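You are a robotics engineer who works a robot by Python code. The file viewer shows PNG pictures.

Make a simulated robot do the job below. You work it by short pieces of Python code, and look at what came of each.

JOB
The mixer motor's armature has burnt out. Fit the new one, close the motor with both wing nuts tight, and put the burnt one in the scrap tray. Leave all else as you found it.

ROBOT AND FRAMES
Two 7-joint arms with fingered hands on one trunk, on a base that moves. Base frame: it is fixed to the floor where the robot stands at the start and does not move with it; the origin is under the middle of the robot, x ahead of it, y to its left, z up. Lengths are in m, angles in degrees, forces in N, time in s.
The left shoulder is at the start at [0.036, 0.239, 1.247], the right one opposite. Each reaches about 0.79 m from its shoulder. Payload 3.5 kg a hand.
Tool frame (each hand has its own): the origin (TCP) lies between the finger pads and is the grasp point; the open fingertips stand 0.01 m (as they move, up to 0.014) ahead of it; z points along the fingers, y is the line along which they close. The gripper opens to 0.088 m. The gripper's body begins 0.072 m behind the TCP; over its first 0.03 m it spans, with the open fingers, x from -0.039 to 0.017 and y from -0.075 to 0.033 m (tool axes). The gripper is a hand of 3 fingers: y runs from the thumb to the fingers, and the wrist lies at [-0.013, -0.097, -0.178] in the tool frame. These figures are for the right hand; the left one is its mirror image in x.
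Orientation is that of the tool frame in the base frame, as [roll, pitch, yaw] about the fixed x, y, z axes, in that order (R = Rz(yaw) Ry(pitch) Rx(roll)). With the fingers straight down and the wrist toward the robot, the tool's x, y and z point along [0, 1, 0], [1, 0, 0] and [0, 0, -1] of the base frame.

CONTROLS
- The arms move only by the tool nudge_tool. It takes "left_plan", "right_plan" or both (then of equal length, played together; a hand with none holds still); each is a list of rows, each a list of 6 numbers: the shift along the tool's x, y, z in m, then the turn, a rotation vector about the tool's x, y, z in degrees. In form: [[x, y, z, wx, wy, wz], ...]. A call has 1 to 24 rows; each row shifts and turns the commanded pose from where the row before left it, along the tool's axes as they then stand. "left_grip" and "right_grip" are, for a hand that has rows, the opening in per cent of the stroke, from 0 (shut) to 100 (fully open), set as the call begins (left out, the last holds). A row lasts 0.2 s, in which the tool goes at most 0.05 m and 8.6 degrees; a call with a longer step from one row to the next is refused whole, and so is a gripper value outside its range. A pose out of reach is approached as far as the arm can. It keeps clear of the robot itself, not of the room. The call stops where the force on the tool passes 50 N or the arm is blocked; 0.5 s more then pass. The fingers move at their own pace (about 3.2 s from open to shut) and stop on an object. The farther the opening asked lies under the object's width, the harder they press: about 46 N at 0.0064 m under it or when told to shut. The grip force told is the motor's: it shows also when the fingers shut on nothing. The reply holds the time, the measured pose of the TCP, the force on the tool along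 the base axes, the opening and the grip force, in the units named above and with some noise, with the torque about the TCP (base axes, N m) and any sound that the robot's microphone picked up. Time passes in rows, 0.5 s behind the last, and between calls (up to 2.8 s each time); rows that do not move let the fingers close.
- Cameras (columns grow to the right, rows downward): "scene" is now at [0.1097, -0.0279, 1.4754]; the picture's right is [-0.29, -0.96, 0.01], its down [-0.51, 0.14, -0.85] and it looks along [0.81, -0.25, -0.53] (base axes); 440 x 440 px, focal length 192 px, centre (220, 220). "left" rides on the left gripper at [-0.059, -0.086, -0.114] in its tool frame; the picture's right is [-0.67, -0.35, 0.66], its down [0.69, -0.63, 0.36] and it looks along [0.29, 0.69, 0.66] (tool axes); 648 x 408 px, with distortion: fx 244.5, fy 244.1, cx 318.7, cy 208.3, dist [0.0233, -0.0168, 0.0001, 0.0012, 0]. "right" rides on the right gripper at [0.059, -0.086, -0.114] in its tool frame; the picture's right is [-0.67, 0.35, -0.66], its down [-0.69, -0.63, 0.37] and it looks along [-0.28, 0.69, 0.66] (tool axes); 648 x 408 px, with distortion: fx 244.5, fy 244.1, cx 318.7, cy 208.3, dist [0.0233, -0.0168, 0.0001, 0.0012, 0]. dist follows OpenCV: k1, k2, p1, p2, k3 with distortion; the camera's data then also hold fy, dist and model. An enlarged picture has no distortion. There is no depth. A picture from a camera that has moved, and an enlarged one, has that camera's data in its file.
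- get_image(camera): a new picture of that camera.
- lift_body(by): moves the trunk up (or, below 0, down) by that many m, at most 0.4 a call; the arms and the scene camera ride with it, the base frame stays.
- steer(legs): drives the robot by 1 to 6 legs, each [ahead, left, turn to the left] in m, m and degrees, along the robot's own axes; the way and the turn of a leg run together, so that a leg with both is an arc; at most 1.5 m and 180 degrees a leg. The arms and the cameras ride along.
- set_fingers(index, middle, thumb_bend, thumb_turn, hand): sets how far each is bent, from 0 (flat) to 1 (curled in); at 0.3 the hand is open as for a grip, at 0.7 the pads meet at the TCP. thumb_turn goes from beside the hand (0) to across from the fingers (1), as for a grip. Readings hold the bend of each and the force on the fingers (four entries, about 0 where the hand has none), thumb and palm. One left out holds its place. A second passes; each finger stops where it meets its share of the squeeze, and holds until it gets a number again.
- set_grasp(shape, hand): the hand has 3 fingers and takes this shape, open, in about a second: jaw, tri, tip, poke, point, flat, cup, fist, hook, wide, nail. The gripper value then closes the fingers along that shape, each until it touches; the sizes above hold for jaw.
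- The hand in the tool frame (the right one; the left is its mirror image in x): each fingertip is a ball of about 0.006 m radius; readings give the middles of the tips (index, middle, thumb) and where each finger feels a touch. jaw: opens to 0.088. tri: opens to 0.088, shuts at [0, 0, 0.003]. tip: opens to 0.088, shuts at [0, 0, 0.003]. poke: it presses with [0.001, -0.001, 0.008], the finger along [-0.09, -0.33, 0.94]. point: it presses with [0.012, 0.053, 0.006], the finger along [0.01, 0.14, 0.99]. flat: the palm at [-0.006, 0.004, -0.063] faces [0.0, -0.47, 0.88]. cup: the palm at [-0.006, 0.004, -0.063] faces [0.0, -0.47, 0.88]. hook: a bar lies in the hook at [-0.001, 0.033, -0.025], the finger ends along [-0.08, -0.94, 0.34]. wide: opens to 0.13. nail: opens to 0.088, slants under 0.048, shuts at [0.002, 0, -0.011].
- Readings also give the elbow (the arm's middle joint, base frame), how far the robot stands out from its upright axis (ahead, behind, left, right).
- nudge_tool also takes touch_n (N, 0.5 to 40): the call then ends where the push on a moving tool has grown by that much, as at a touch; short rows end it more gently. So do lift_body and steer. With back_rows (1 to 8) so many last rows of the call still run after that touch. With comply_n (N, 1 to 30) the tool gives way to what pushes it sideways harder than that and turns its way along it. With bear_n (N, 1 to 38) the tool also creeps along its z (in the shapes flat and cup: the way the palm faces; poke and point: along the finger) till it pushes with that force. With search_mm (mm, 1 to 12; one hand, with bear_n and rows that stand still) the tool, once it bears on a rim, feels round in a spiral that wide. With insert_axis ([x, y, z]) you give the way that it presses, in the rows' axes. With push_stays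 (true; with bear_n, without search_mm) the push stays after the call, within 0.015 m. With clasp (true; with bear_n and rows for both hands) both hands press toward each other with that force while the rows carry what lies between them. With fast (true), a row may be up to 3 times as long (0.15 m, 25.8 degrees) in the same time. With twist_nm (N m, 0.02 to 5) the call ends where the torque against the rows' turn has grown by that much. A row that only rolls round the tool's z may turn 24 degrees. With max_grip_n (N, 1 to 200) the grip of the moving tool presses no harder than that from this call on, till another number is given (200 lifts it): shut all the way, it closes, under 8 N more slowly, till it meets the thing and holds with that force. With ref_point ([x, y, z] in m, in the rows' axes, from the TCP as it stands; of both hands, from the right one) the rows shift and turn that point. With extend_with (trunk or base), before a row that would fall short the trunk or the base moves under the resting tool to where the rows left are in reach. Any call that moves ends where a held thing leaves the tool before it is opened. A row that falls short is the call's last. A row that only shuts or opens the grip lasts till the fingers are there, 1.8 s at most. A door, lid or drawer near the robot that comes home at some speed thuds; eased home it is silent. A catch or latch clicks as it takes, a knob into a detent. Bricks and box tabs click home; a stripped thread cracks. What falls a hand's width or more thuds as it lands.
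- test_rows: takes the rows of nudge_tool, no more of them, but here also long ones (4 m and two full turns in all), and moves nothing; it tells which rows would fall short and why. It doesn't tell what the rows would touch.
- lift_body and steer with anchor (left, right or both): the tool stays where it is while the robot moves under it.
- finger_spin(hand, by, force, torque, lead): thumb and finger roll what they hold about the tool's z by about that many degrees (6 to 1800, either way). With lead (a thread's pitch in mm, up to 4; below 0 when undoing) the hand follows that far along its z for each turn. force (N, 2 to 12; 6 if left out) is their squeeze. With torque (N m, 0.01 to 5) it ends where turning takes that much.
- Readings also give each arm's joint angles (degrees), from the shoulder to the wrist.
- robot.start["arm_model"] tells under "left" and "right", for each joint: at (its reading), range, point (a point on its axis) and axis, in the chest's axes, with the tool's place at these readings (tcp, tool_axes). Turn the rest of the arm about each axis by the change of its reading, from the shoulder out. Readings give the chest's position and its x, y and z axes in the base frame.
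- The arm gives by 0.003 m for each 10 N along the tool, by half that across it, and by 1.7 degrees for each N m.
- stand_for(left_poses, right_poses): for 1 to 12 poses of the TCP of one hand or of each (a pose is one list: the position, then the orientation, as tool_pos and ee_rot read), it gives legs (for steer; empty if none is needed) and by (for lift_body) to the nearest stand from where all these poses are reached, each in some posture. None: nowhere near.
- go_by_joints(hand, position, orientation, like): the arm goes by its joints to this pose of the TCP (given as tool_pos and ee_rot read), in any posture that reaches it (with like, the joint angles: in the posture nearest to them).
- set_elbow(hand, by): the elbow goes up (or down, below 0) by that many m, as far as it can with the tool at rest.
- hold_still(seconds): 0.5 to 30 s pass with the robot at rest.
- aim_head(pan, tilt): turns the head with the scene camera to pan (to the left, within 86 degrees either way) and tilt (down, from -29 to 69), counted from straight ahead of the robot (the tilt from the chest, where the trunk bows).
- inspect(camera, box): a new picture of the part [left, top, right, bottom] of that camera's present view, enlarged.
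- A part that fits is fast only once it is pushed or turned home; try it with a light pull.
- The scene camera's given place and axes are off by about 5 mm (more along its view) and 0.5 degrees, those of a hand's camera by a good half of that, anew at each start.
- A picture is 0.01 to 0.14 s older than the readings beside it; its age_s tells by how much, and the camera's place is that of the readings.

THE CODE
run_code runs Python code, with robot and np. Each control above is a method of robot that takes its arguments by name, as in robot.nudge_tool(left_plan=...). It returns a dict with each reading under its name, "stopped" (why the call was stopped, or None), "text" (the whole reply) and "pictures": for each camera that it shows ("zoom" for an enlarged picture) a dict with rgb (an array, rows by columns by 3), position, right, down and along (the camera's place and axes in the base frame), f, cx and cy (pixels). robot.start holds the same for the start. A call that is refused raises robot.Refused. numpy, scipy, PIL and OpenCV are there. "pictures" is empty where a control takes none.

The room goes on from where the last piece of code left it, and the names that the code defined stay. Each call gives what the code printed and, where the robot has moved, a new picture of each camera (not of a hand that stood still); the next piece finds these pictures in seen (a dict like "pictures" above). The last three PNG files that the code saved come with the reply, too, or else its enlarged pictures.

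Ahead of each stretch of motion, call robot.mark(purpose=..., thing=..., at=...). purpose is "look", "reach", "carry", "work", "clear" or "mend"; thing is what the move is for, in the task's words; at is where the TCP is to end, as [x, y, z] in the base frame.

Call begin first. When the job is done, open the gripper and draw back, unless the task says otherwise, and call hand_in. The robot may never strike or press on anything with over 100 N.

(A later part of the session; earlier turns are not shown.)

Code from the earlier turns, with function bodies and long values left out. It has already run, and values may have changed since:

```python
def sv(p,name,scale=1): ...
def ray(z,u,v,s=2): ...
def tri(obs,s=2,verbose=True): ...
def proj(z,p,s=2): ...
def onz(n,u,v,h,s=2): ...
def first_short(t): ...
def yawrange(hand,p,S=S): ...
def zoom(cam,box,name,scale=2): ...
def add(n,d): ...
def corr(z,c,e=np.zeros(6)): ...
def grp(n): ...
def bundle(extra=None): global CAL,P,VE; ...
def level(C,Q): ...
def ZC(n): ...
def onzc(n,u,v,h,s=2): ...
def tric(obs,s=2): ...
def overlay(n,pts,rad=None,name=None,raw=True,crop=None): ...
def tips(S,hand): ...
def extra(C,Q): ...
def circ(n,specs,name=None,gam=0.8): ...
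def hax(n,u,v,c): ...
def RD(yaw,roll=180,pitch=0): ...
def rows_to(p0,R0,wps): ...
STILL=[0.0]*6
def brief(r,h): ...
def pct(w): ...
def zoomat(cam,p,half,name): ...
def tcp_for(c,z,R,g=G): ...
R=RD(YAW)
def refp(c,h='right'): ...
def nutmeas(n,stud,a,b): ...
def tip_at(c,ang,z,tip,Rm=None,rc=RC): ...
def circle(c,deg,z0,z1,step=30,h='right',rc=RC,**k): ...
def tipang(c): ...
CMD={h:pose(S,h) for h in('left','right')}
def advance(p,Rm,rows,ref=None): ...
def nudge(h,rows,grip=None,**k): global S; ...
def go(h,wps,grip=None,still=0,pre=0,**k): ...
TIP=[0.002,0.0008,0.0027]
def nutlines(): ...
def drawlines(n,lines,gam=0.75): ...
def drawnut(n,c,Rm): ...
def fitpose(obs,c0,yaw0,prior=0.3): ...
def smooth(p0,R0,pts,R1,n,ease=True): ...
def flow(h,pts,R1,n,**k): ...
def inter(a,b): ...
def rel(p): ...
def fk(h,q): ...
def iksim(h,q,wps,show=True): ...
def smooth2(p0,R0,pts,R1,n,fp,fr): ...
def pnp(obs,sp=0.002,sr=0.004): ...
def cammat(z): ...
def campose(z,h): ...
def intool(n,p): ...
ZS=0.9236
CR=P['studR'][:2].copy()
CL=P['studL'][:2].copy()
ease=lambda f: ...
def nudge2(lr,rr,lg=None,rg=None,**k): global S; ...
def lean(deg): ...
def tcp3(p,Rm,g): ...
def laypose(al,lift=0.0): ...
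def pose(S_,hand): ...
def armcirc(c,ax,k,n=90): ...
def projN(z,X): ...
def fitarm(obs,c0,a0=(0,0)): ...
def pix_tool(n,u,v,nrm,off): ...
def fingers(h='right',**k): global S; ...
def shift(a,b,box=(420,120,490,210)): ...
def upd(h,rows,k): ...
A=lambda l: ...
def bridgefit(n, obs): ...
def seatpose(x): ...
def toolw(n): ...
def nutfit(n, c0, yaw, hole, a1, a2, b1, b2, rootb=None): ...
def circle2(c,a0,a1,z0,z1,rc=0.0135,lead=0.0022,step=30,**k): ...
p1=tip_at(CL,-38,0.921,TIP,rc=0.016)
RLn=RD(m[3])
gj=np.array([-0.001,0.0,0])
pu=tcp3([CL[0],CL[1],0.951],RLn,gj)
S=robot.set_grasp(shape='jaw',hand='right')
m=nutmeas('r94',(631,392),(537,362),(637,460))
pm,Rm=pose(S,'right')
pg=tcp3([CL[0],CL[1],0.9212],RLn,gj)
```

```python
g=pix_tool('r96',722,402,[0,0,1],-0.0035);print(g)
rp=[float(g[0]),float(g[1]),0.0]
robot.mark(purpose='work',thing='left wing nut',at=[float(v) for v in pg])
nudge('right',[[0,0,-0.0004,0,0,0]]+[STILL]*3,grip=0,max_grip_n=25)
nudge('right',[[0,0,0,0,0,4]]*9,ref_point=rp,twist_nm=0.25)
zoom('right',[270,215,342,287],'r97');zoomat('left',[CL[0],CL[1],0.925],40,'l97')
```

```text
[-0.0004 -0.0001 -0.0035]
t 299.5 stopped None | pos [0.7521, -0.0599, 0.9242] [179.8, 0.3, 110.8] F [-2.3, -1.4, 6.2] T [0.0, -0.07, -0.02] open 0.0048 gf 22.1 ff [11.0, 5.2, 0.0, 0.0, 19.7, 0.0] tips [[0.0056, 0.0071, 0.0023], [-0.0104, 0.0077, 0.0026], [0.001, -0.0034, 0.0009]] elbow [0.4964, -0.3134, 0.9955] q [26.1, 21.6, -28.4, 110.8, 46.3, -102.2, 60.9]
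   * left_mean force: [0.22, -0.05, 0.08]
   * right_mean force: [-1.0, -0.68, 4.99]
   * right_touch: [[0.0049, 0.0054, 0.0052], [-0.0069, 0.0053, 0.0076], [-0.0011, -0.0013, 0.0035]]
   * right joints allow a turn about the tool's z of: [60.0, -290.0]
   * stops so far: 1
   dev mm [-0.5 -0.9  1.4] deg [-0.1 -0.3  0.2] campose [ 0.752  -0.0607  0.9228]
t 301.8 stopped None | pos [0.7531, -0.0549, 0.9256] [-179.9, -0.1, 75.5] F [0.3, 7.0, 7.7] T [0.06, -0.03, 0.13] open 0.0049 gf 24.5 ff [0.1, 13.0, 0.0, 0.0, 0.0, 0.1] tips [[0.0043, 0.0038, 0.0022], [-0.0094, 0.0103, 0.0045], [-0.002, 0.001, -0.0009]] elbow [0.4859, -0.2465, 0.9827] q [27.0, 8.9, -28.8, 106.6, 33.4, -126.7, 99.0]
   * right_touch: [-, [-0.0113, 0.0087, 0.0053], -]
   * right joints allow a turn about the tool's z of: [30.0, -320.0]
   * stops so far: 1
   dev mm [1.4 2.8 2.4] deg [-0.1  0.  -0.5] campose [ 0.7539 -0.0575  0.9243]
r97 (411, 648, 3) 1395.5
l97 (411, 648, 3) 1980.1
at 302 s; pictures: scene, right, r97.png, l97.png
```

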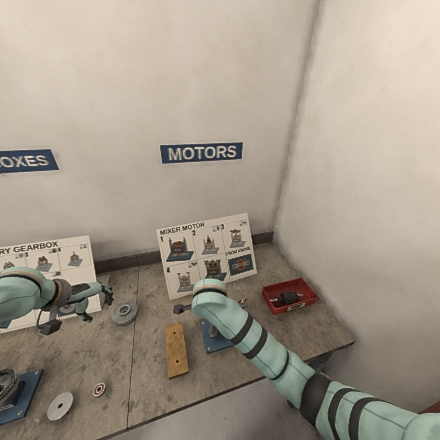

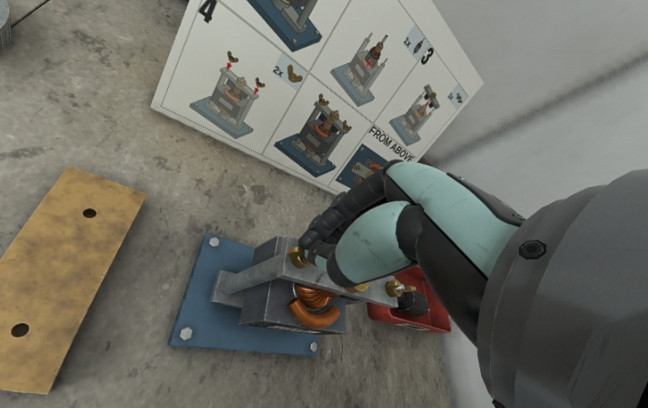

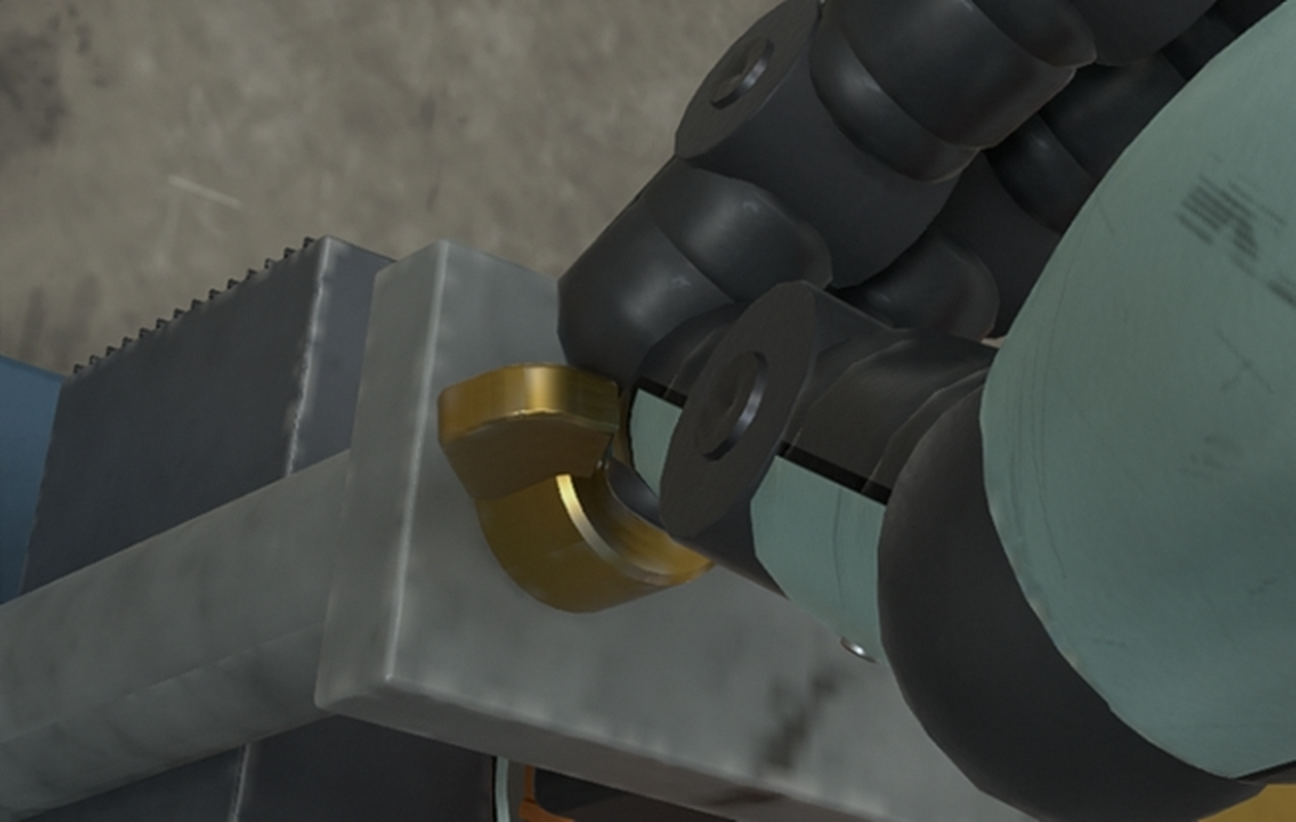

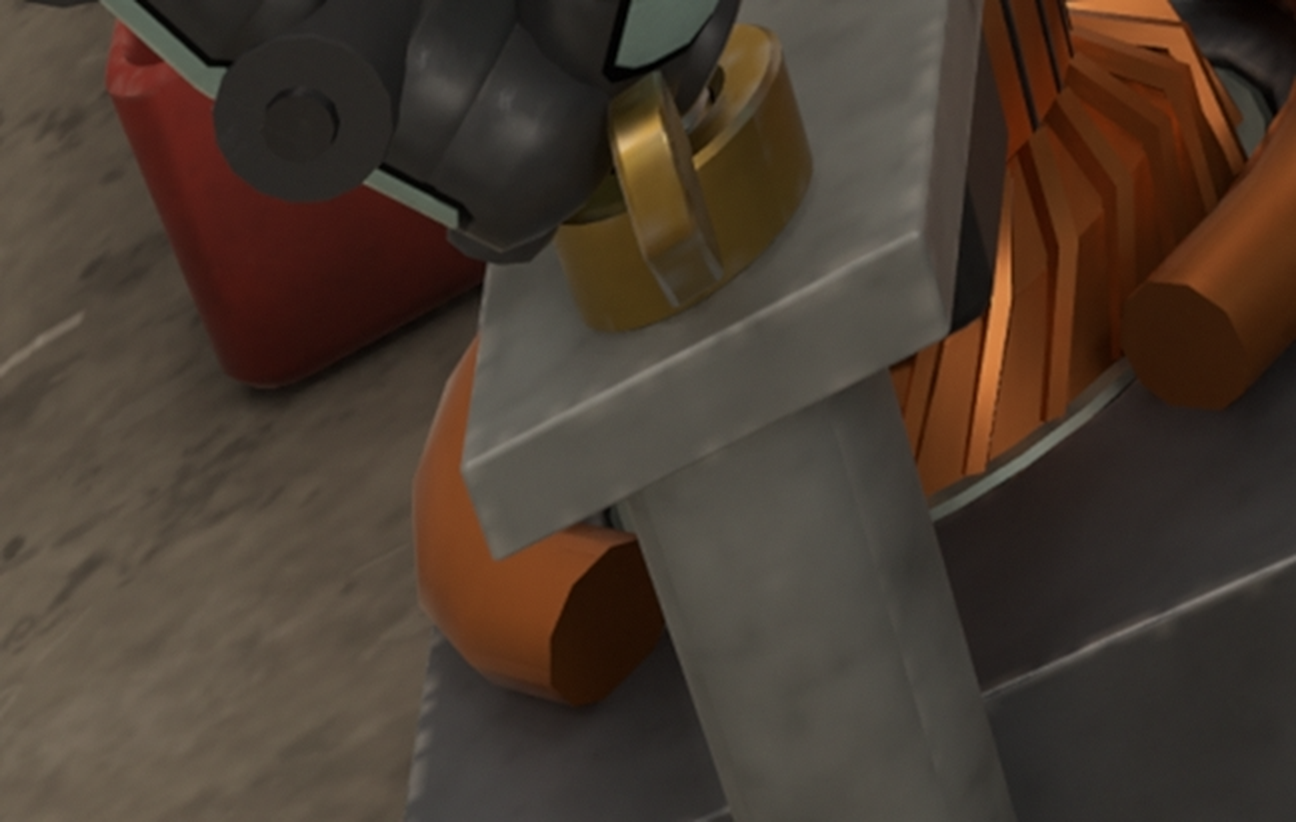

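```python
p,Rm=CMD['right']
R2=RD(77)
CMD['right']=(tcp3([CL[0],CL[1],0.9212],RD(75),np.array([-0.0004,-0.0001,0])),RD(75))
gs=np.array([-0.0045,0,0])
robot.mark(purpose='mend',thing='left wing nut',at=[float(v) for v in tcp3([CL[0],CL[1],0.9235],R2,gs)])
p0=CMD['right'][0]
go('right',[(p0+[0,0,0.0025],RD(78),1),(tcp3([CL[0],CL[1],0.9237],R2,gs*0.5),RD(78),1),(tcp3([CL[0],CL[1],0.9235],R2,gs),R2,1)],grip=pct(0.014),max_grip_n=35)
zoom('right',[270,215,342,287],'r98');zoomat('left',[CL[0],CL[1],0.925],40,'l98')
```

```text
t 302.8 stopped None | pos [0.7534, -0.0557, 0.9234] [-179.7, 0.3, 76.9] F [-0.3, -0.9, 0.9] T [-0.02, -0.01, 0.0] open 0.0146 gf 0.1 ff [0.0, 0.0, 0.0, 0.0, 0.1, 0.0] tips [[0.0049, 0.0125, 0.0028], [-0.0091, 0.0138, 0.0033], [0.0008, -0.0196, 0.0037]] elbow [0.4971, -0.2592, 0.9885] q [28.9, 12.1, -31.7, 106.4, 37.6, -127.1, 101.8]
   * right joints allow a turn about the tool's z of: [30.0, -320.0]
   * stops so far: 1
   dev mm [ 0.3 -0.8  0.8] deg [ 0.3 -0.4  0. ] campose [ 0.7542 -0.057   0.9243]
r98 (411, 648, 3) 1395.5
l98 (411, 648, 3) 1982.3
at 303 s; pictures: scene, right, r98.png, l98.png
```

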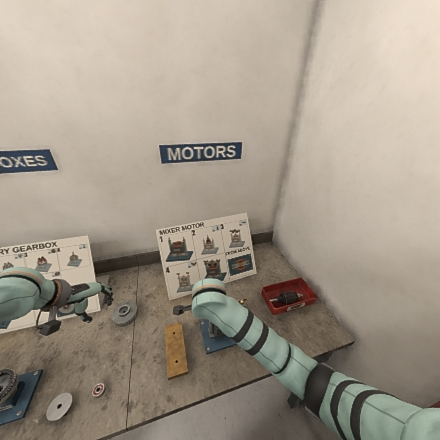

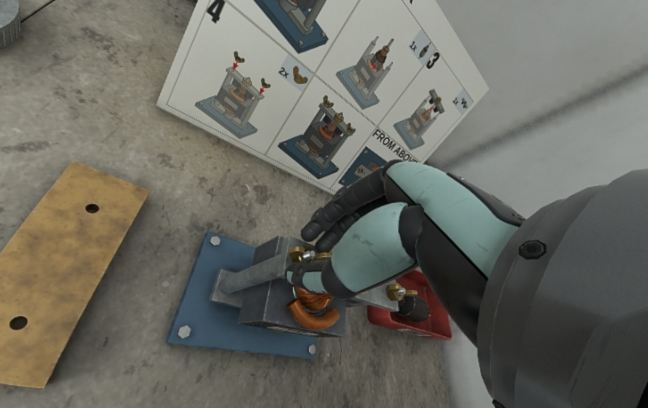

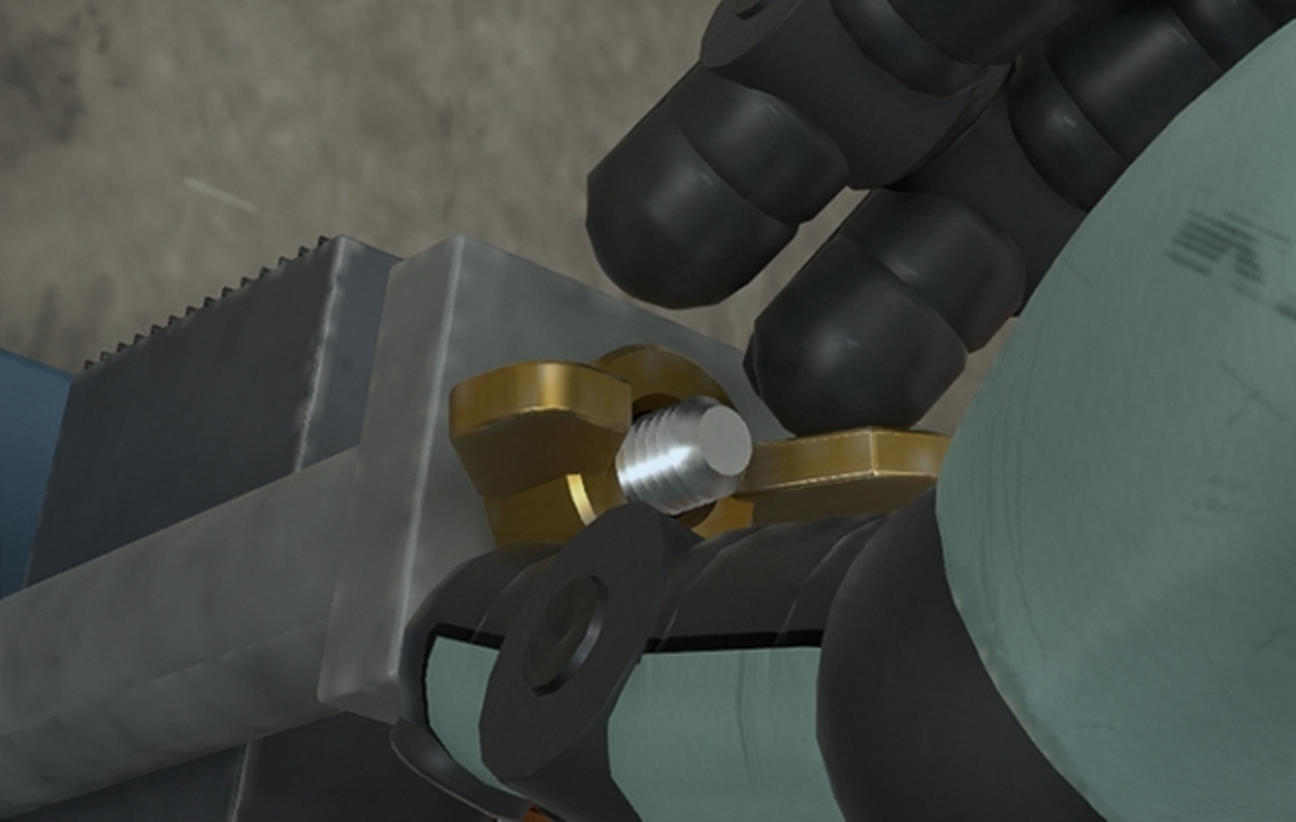

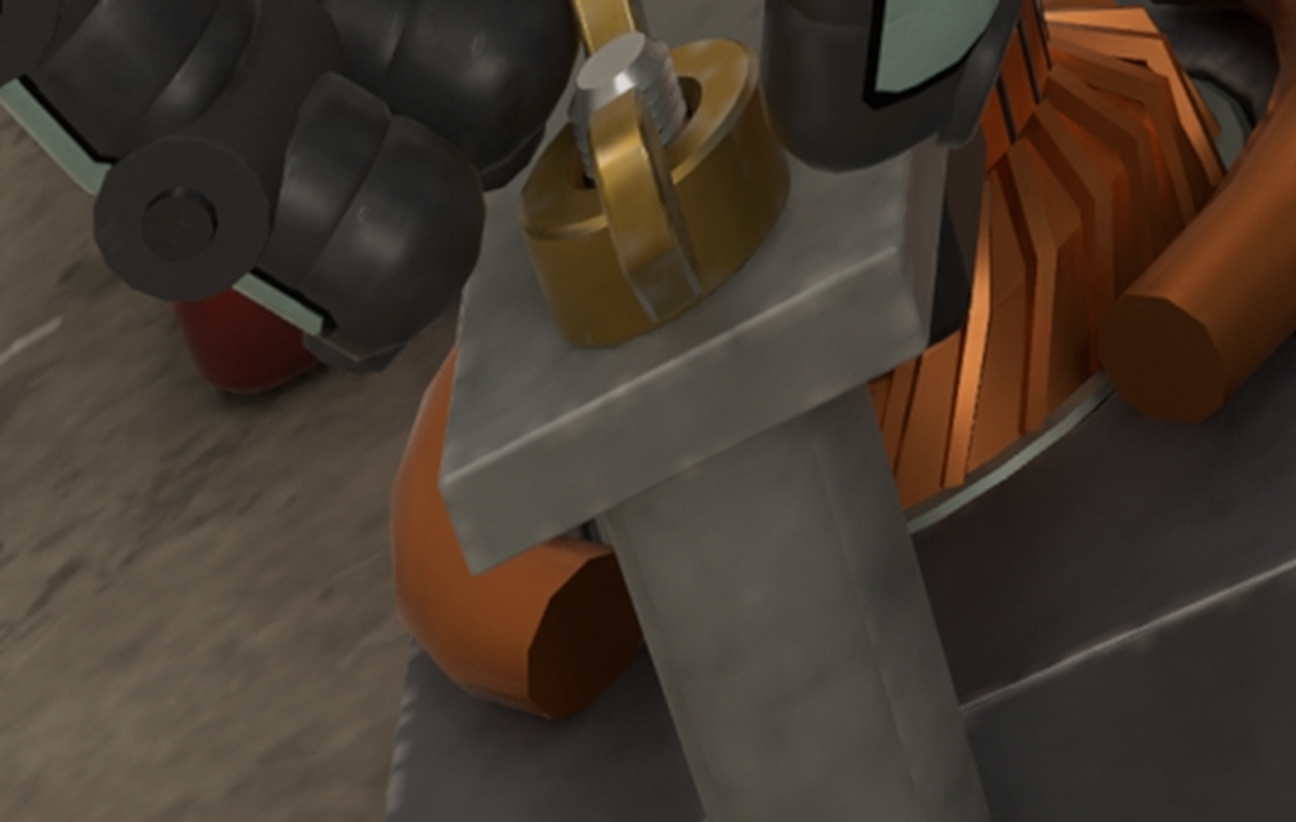

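```python
r=zoom('right',[270,215,342,287],'r99');print(r['text'][:2500])
print(pix_tool('r99',725,440,[0,0,1],0.0))
c5,R5=fitpose([('r94',(0,0,0),(587,411)),('r94',(9.4,1.5,8.2),(543,308)),('r94',(9.4,-1.5,8.2),(565,272)),('r94',(-9.4,1.5,8.2),(744,494)),('r94',(-9.4,-1.5,8.2),(763,458))],np.r_[CL,0.9185],107,prior=0.01)
c5,R5=fitpose([('r88',(0,0,0),(586,420)),('r88',(9.4,1.5,8.2),(532,301)),('r88',(9.4,-1.5,8.2),(559,262)),('r88',(-9.4,1.5,8.2),(778,497)),('r88',(-9.4,-1.5,8.2),(789,458))],np.r_[CR,0.9185],101,prior=0.01)
```

```text
r99 (411, 648, 3) 1395.5
5.71 times; it has an f, cx and cy of its own
[-0.0034  0.0008  0.    ]
c [ 0.7562 -0.0609  0.9135] axis [-0.0009 -0.0017  1.    ] tilt 0.1 yaw 109.3 res [-1.  2. -0. -2. -0.  0.  1. -1.  1.  0.]
c [ 0.7716 -0.1641  0.9157] axis [-0.0035 -0.0003  1.    ] tilt 0.2 yaw 103.5 res [-3.  4.  5. -1. -3. -1. -2. -1.  3. -1.]
at 303 s; pictures: r99.png
```

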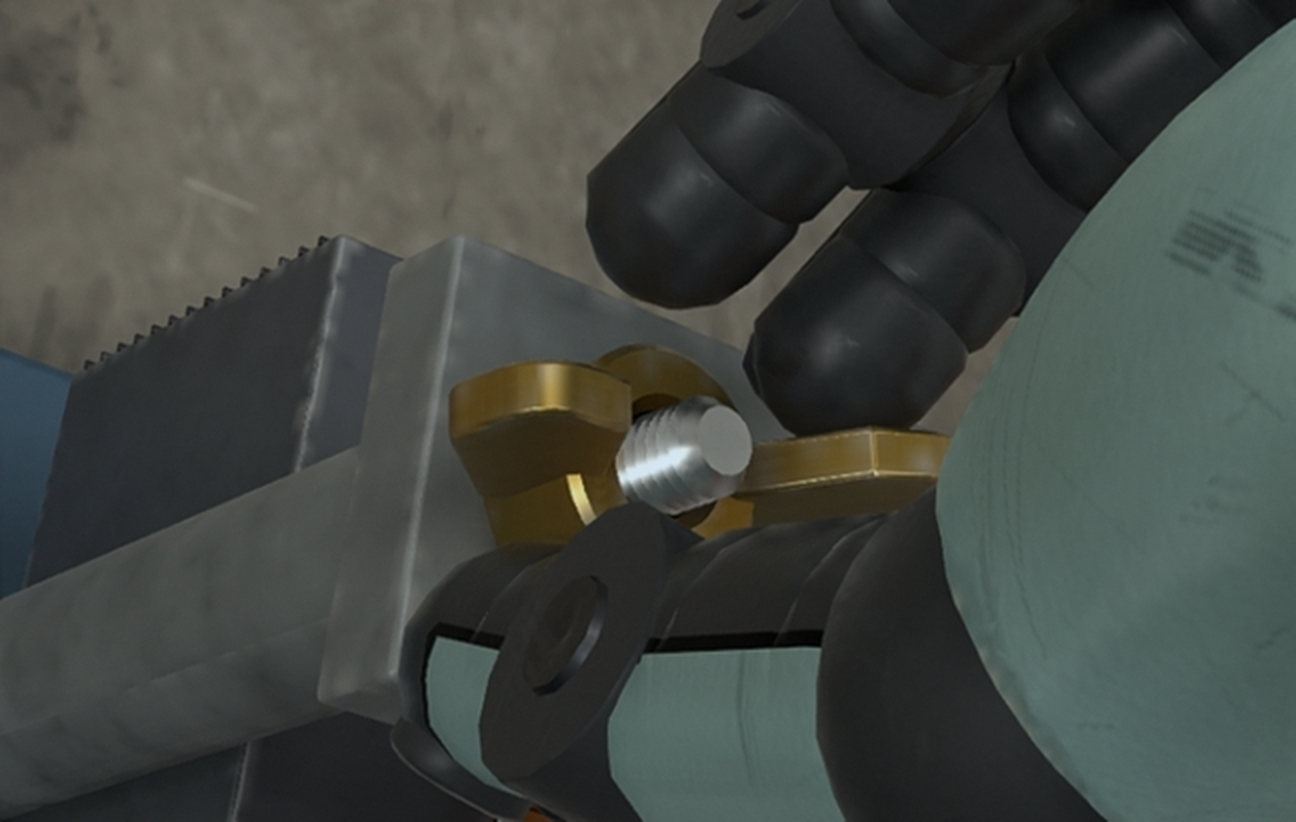

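```python
robot.mark(purpose='work',thing='left wing nut',at=[float(v) for v in CMD['right'][0]])
rp=[-0.0045,-0.0004,0.0]
nudge('right',[[0.001,0.0012,0,0,0,0],STILL]+[[0,0,0,0,0,3]]*7,grip=pct(0.0105),ref_point=rp,twist_nm=0.25)
zoom('right',[270,215,342,287],'r100');zoomat('left',[CL[0],CL[1],0.925],40,'l100')
```

```text
t 305.0 stopped None | pos [0.7564, -0.0577, 0.9264] [179.9, 0.3, 56.1] F [3.1, -1.2, 7.1] T [-0.02, 0.03, 0.09] open 0.01 gf 0.5 ff [0.0, 4.6, 0.0, 0.0, 14.0, 0.1] tips [[0.005, 0.0091, 0.0028], [-0.0087, 0.0129, 0.004], [-0.0031, -0.0042, 0.0]] elbow [0.4906, -0.2046, 0.9874] q [29.8, 1.2, -26.5, 99.2, 31.5, -141.4, 120.1]
   * right_touch: [-, [-0.0118, 0.01, 0.0042], [-0.0031, -0.0051, 0.0047]]
   * right joints allow a turn about the tool's z of: [20.0, -340.0]
   * stops so far: 1
   dev mm [-0.1 -0.4  3.1] deg [-0.1 -0.3 -0.2] campose [ 0.7568 -0.0571  0.9269]
r100 (411, 648, 3) 1395.5
l100 (411, 648, 3) 1982.3
at 305 s; pictures: scene, right, r100.png, l100.png
```

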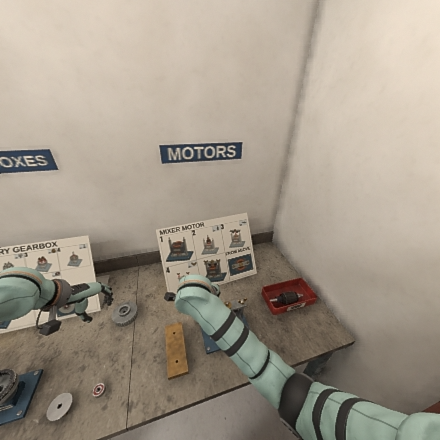

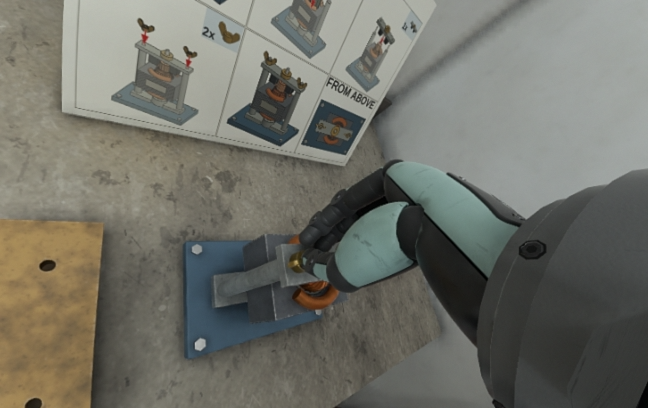

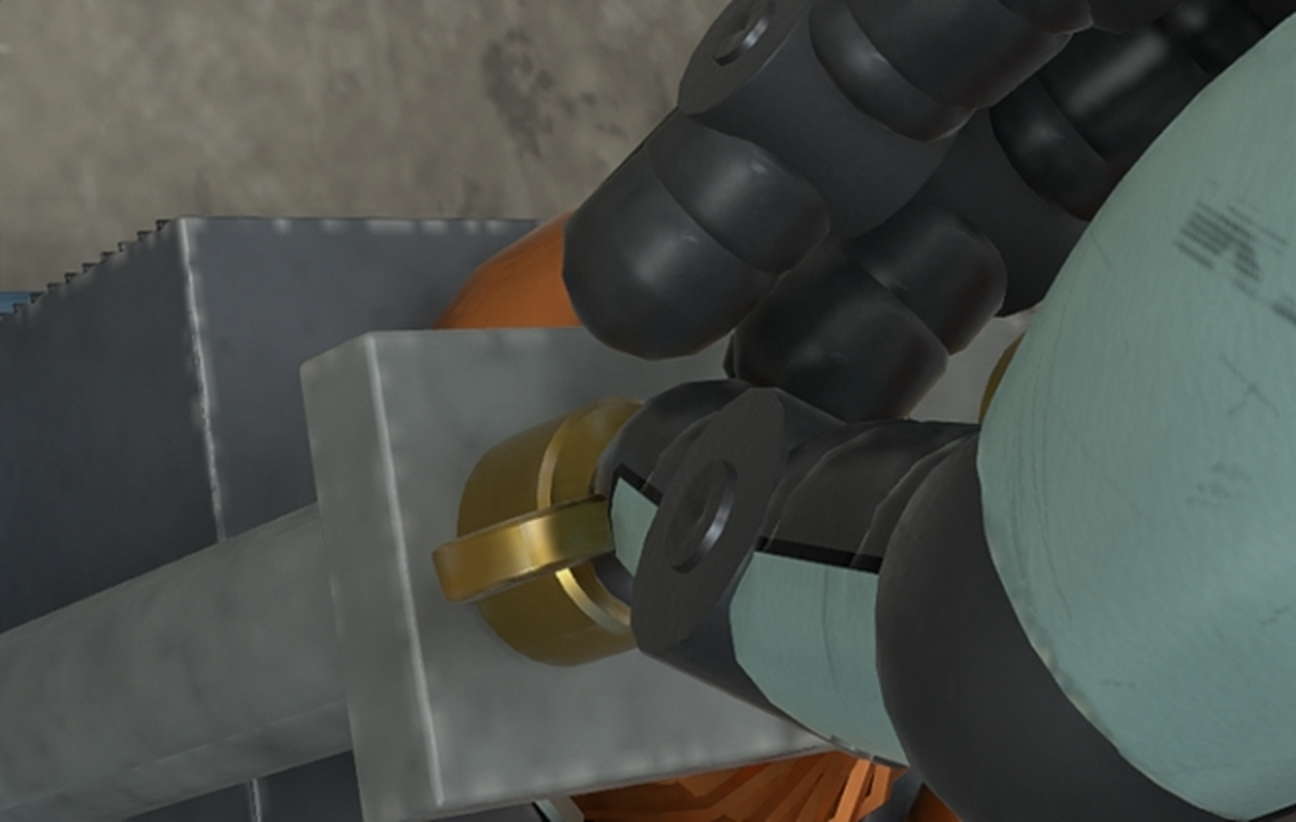

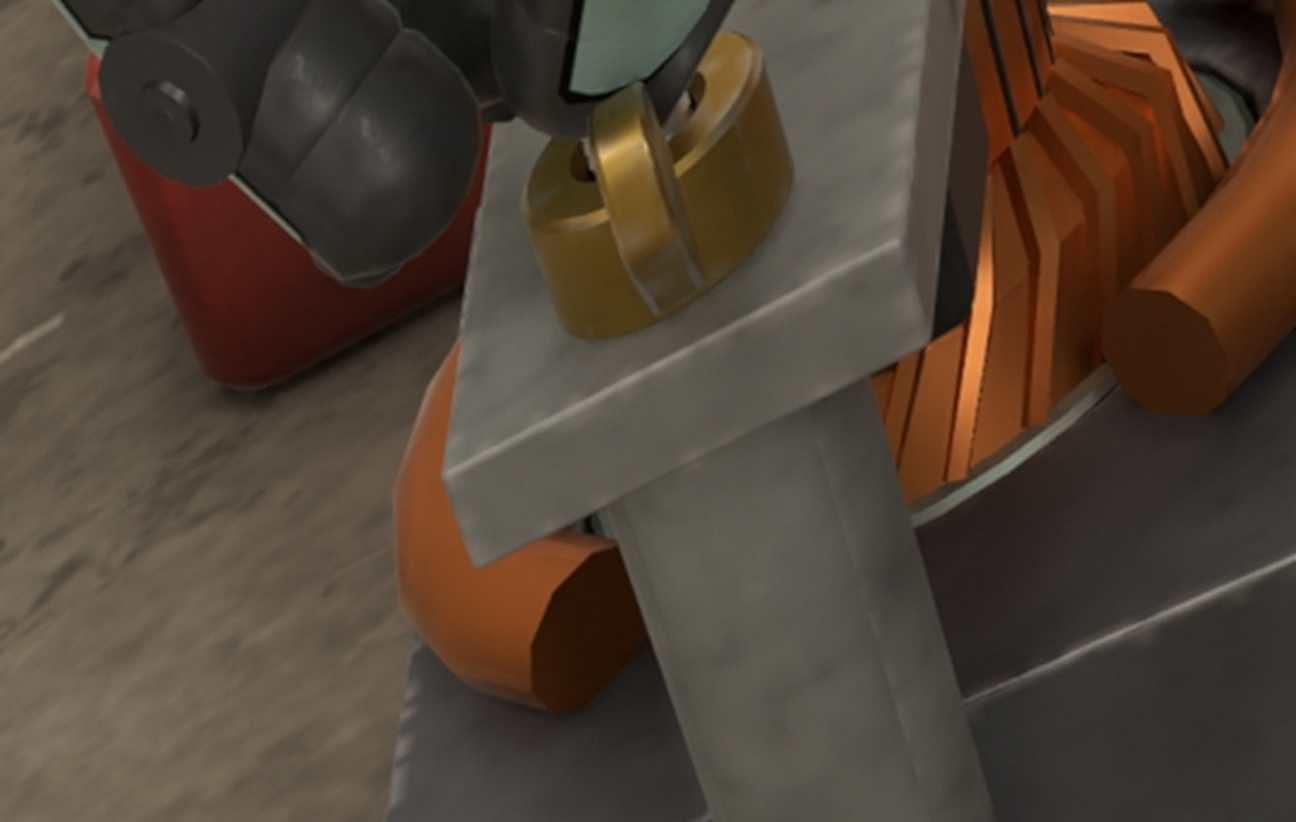

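```python
def wingpose(c,wa,yaw,gap,along=0.0125,z=0.9205,tip=(-0.009,0.0135,0.0033)):
    u=np.array([np.cos(np.radians(wa)),np.sin(np.radians(wa)),0]);nrm=np.array([-u[1],u[0],0]) # CCW side of the wing
    t=np.array([c[0],c[1],z])+along*u+(0.0075+gap)*nrm
    return t-RD(yaw)@np.array(tip)
p,Rm=CMD['right']
for yaw in (185,195):
    pa=wingpose(CL,109,yaw,0.003);pb=wingpose(CR,103.5,yaw-3,0.003)
    w=[(p+[0,0,0.02],Rm,1)]+[(p+(pa-p)*f+[0,0,0.02],RD(56+(yaw-56)*f),1) for f in np.linspace(0.1,1,10)]+[(pa,RD(yaw),1),(pa+[0,0,0.025],RD(yaw),1),(pb+[0,0,0.025],RD(yaw-3),1),(pb,RD(yaw-3),1)]
    o=iksim('right',S['right_joint angles'],w);print(pa,pb,[rel(e).round(3) for _,e in o][3::2],o[-4][0].round(0))
print([(j['range']) for j in robot.start['arm_model']['right']['joints']] if 'joints' in robot.start['arm_model']['right'] else robot.start['arm_model']['right'])
print(robot.test_rows(right_plan=rows_to(p,Rm,w))['text'])
```

```text
elbow rel y min -0.44 last [ 0.523  -0.421   1.0815] q [ 32.  48. -28.  93. 113. -90. -29.]
[ 0.7311 -0.0665  0.9238] [ 0.7467 -0.1677  0.9238] [array([ 0.2  , -0.318]), array([ 0.202, -0.368]), array([ 0.207, -0.392]), array([ 0.222, -0.393]), array([ 0.228, -0.382]), array([ 0.196, -0.44 ])] [ 39.  38. -36.  94. 104. -88. -20.]
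elbow rel y min -0.431 last [ 0.537  -0.4108  1.0867] q [ 36.  47. -29.  88. 119. -97. -37.]
[ 0.7337 -0.0677  0.9238] [ 0.7493 -0.169   0.9238] [array([ 0.202, -0.326]), array([ 0.203, -0.374]), array([ 0.211, -0.394]), array([ 0.232, -0.388]), array([ 0.24 , -0.373]), array([ 0.21 , -0.431])] [ 42.  37. -36.  89. 111. -94. -29.]
{'at': [32.03, 5.38, 12.07, 116.3, 55.87, -137.93, 50.92], 'range': [[-66.0, 170.0], [-23.0, 147.0], [-147.0, 147.0], [2.0, 144.0], [-164.0, 164.0], [-164.0, 164.0], [-172.0, 172.0]], 'point': [[0.0372, -0.1724, 0.0012], [0.0477, -0.2389, 0.0041], [0.0948, -0.2434, -0.0728], [0.2292, -0.2555, -0.2373], [0.3022, -0.2598, -0.1752], [0.4056, -0.2647, -0.0107], [0.4409, -0.2647, -0.0528]], 'axis': [[-0.0007, -0.9552, 0.296], [-0.8466, -0.157, -0.5085], [0.5211, -0.0501, -0.852], [-0.0711, -0.9974, 0.0151], [0.5316, -0.0251, 0.8466], [0.8363, -0.546, 0.0495], [0.6431, -0.0004, -0.7658]], 'slides': [False, False, False, False, False, False, False], 'tcp': [0.5117, -0.2521, -0.1831], 'tool_axes': [[0.0002, 1.0, -0.0004], [0.9986, -0.0001, 0.0527], [0.0527, -0.0004, -0.9986]]}
every row is in reach
right fingertips at the last pose, as now bent (base frame): [[0.742, -0.161, 0.919], [0.754, -0.154, 0.919], [0.752, -0.172, 0.922]]
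at 305 s; pictures: scene
```

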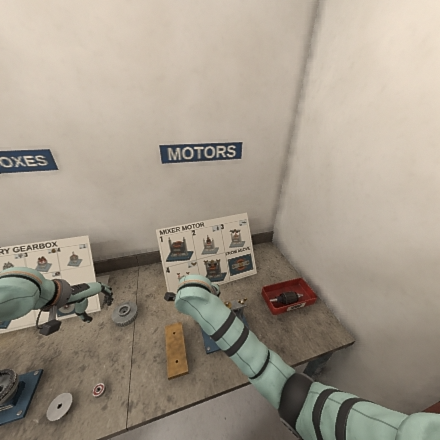

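```python
p,Rm=CMD['right'];p=np.array([p[0],p[1],0.9238]);CMD['right']=(p,Rm)
yaw=195;pa=wingpose(CL,109,yaw,0.0035)
robot.mark(purpose='mend',thing='left wing nut',at=[float(v) for v in pa])
w=[(p+[0,0,0.006],RD(60),1),(p+[0,0,0.014],RD(66),1)]
N=15
for i in range(1,N+1):
    f=i/N;w.append((p+(pa-p)*(3*f*f-2*f**3)+[0,0,0.021],RD(66+(192-66)*f),1))
w+=[(pa+[0,0,0.014],RD(yaw),1),(pa+[0,0,0.006],RD(yaw),1),(pa,RD(yaw),2)]
go('right',w,grip=pct(0.015))
print(tips(S,'right'))
zoom('right',[280,215,360,295],'r101');zoomat('scene',[CL[0],CL[1],0.925],18,'s101');zoomat('left',[CL[0],CL[1],0.925],40,'l101')
```

```text
t 309.5 stopped None | pos [0.7339, -0.0677, 0.9236] [-179.9, 0.0, -164.9] F [0.5, 0.1, -0.6] T [-0.01, 0.01, -0.04] open 0.015 gf 0.1 ff [0.1, 0.1, 0.0, 0.0, 0.1, 0.0] tips [[0.0042, 0.0132, 0.0025], [-0.0098, 0.0142, 0.0025], [0.0006, -0.0139, 0.0033]] elbow [0.5645, -0.3629, 1.0778] q [42.4, 38.1, -37.9, 90.4, 111.6, -92.3, -28.8]
   * right joints allow a turn about the tool's z of: [150.0, -210.0]
   * stops so far: 1
   dev mm [-2.4  1.3 -0.4] deg [ 0.1 -0.1  0.1] campose [ 0.7309 -0.0665  0.9234]
[array([ 0.7234, -0.0549,  0.9209]), array([ 0.7367, -0.0503,  0.9209]), array([ 0.7339, -0.0801,  0.9201])]
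r101 (411, 648, 3) 1257.5
s101 (440, 440, 3) 2345.3
l101 (411, 648, 3) 1982.3
at 310 s; pictures: scene, right, r101.png, s101.png, l101.png
```

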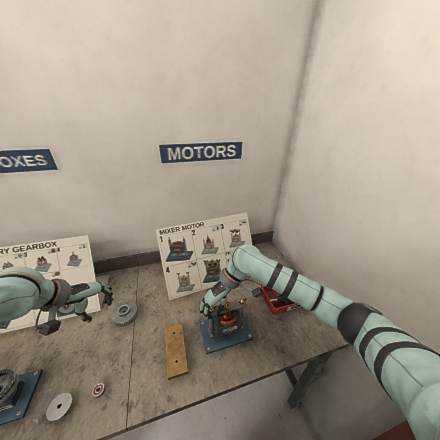

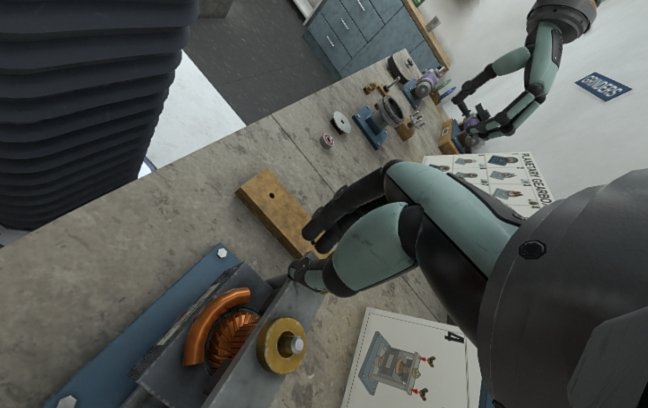

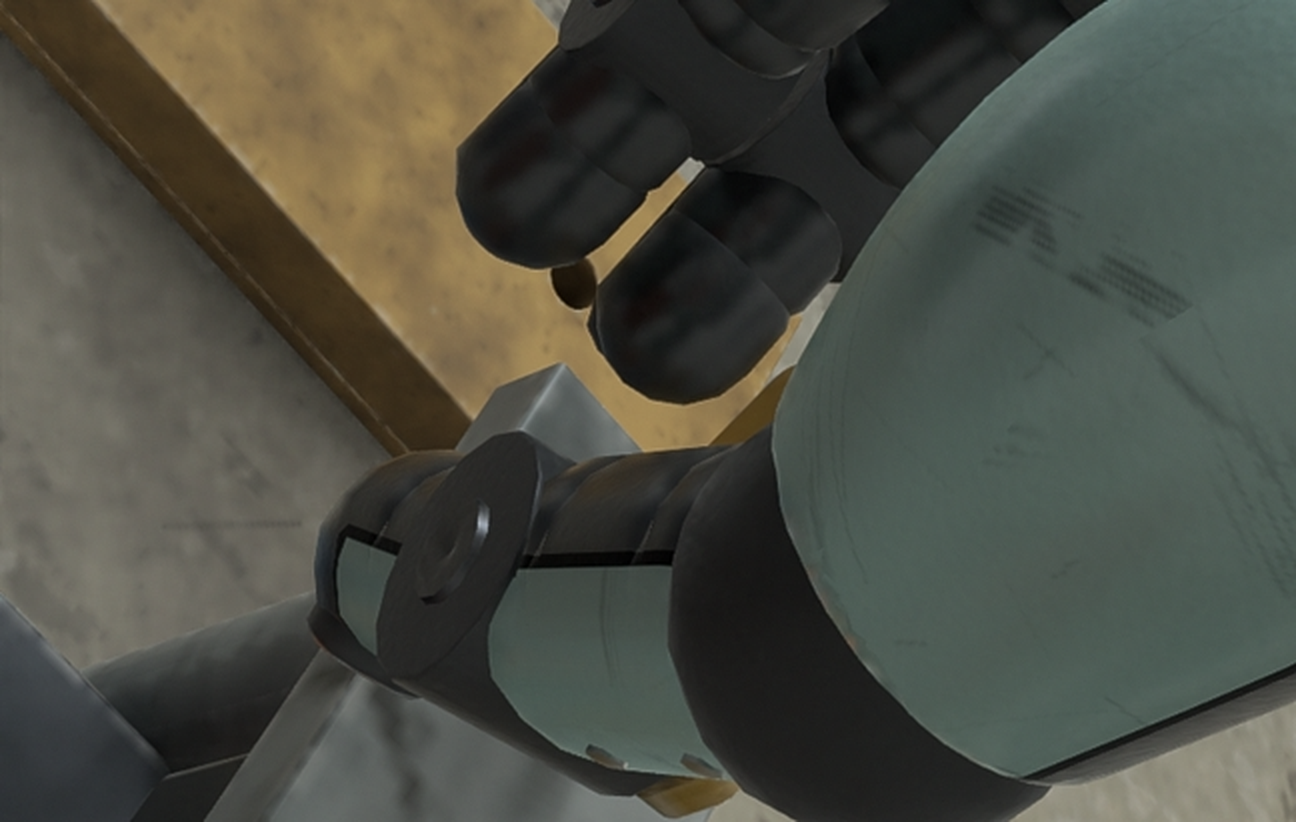

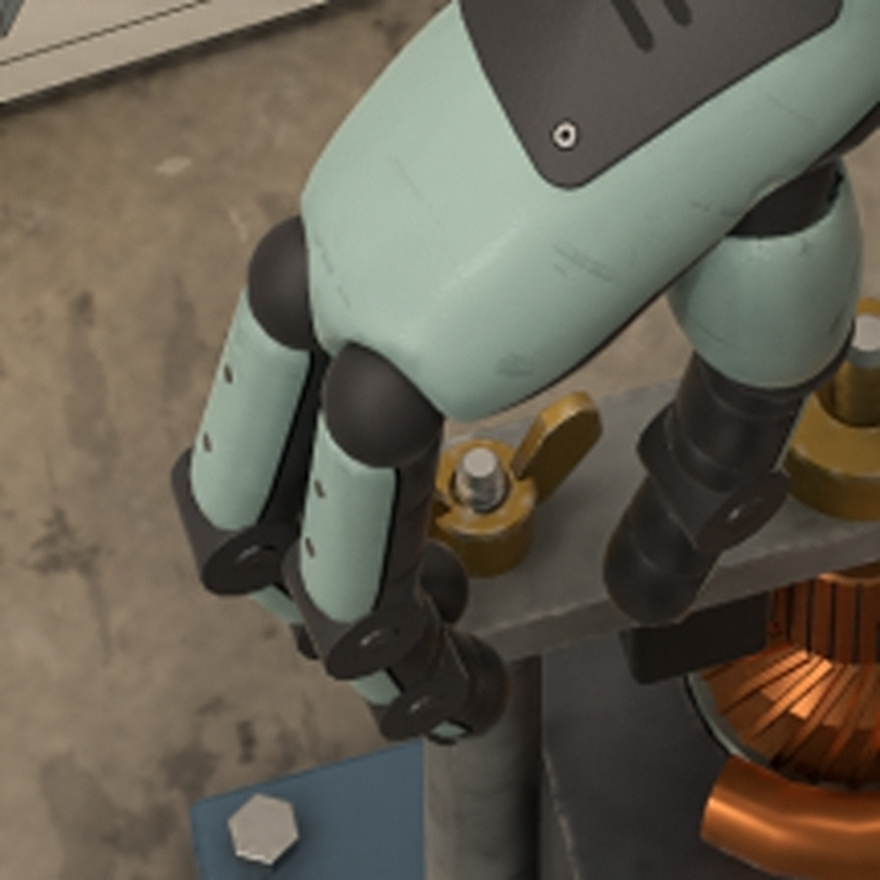

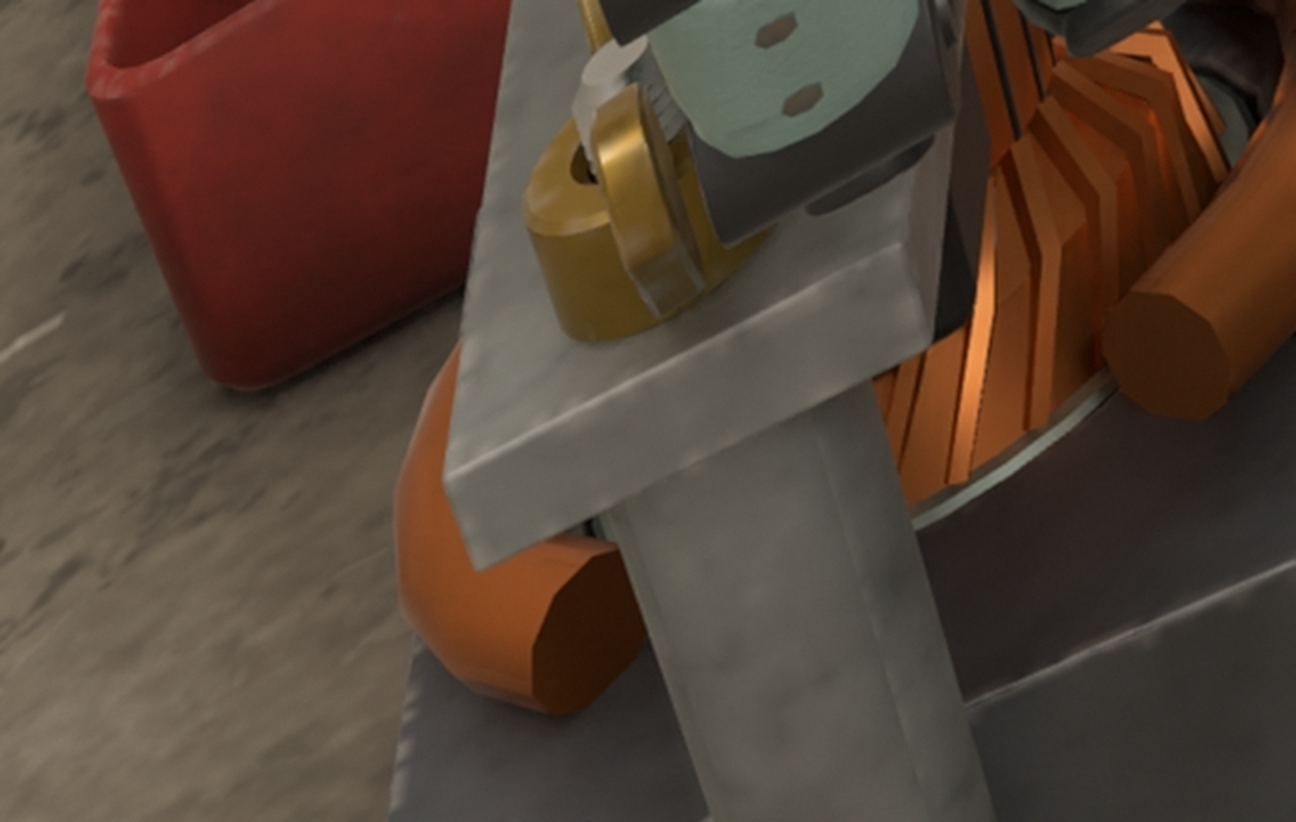

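```python
robot.mark(purpose='work',thing='left wing nut',at=[float(v) for v in wingpose(CL,98,yaw,0.0)])
nudge('right',[[-0.002,-0.0013,0,0,0,0]]+[[-0.0015,0,0,0,0,0]]*8,touch_n=18)
print(tips(S,'right'))
zoomat('scene',[CL[0],CL[1],0.925],18,'s102');zoomat('left',[CL[0],CL[1],0.925],40,'l102')
```

```text
t 311.7 stopped None | pos [0.741, -0.0665, 0.9227] [179.9, -0.1, -164.5] F [-14.5, -4.2, 1.1] T [-0.02, 0.04, 0.2] open 0.0155 gf 0.0 ff [0.0, 15.2, 0.1, 0.0, 0.0, 0.1] tips [[0.0042, 0.0132, 0.0025], [-0.0092, 0.0126, 0.0028], [0.0006, -0.0139, 0.0033]] elbow [0.569, -0.354, 1.0807] q [44.1, 36.8, -38.0, 86.4, 112.7, -93.1, -30.7]
   * right_touch: [-, [-0.0121, 0.0141, 0.0055], -]
   * right joints allow a turn about the tool's z of: [160.0, -200.0]
   * stops so far: 1
   dev mm [-5.3 -1.5 -0.4] deg [-0.   0.2 -0.4] campose [ 0.7409 -0.0665  0.9232]
[array([ 0.7333, -0.0549,  0.9207]), array([ 0.7464, -0.0519,  0.9204]), array([ 0.744 , -0.08  ,  0.9199])]
s102 (440, 440, 3) 2345.3
l102 (411, 648, 3) 1982.3
at 312 s; pictures: scene, right, s102.png, l102.png
```

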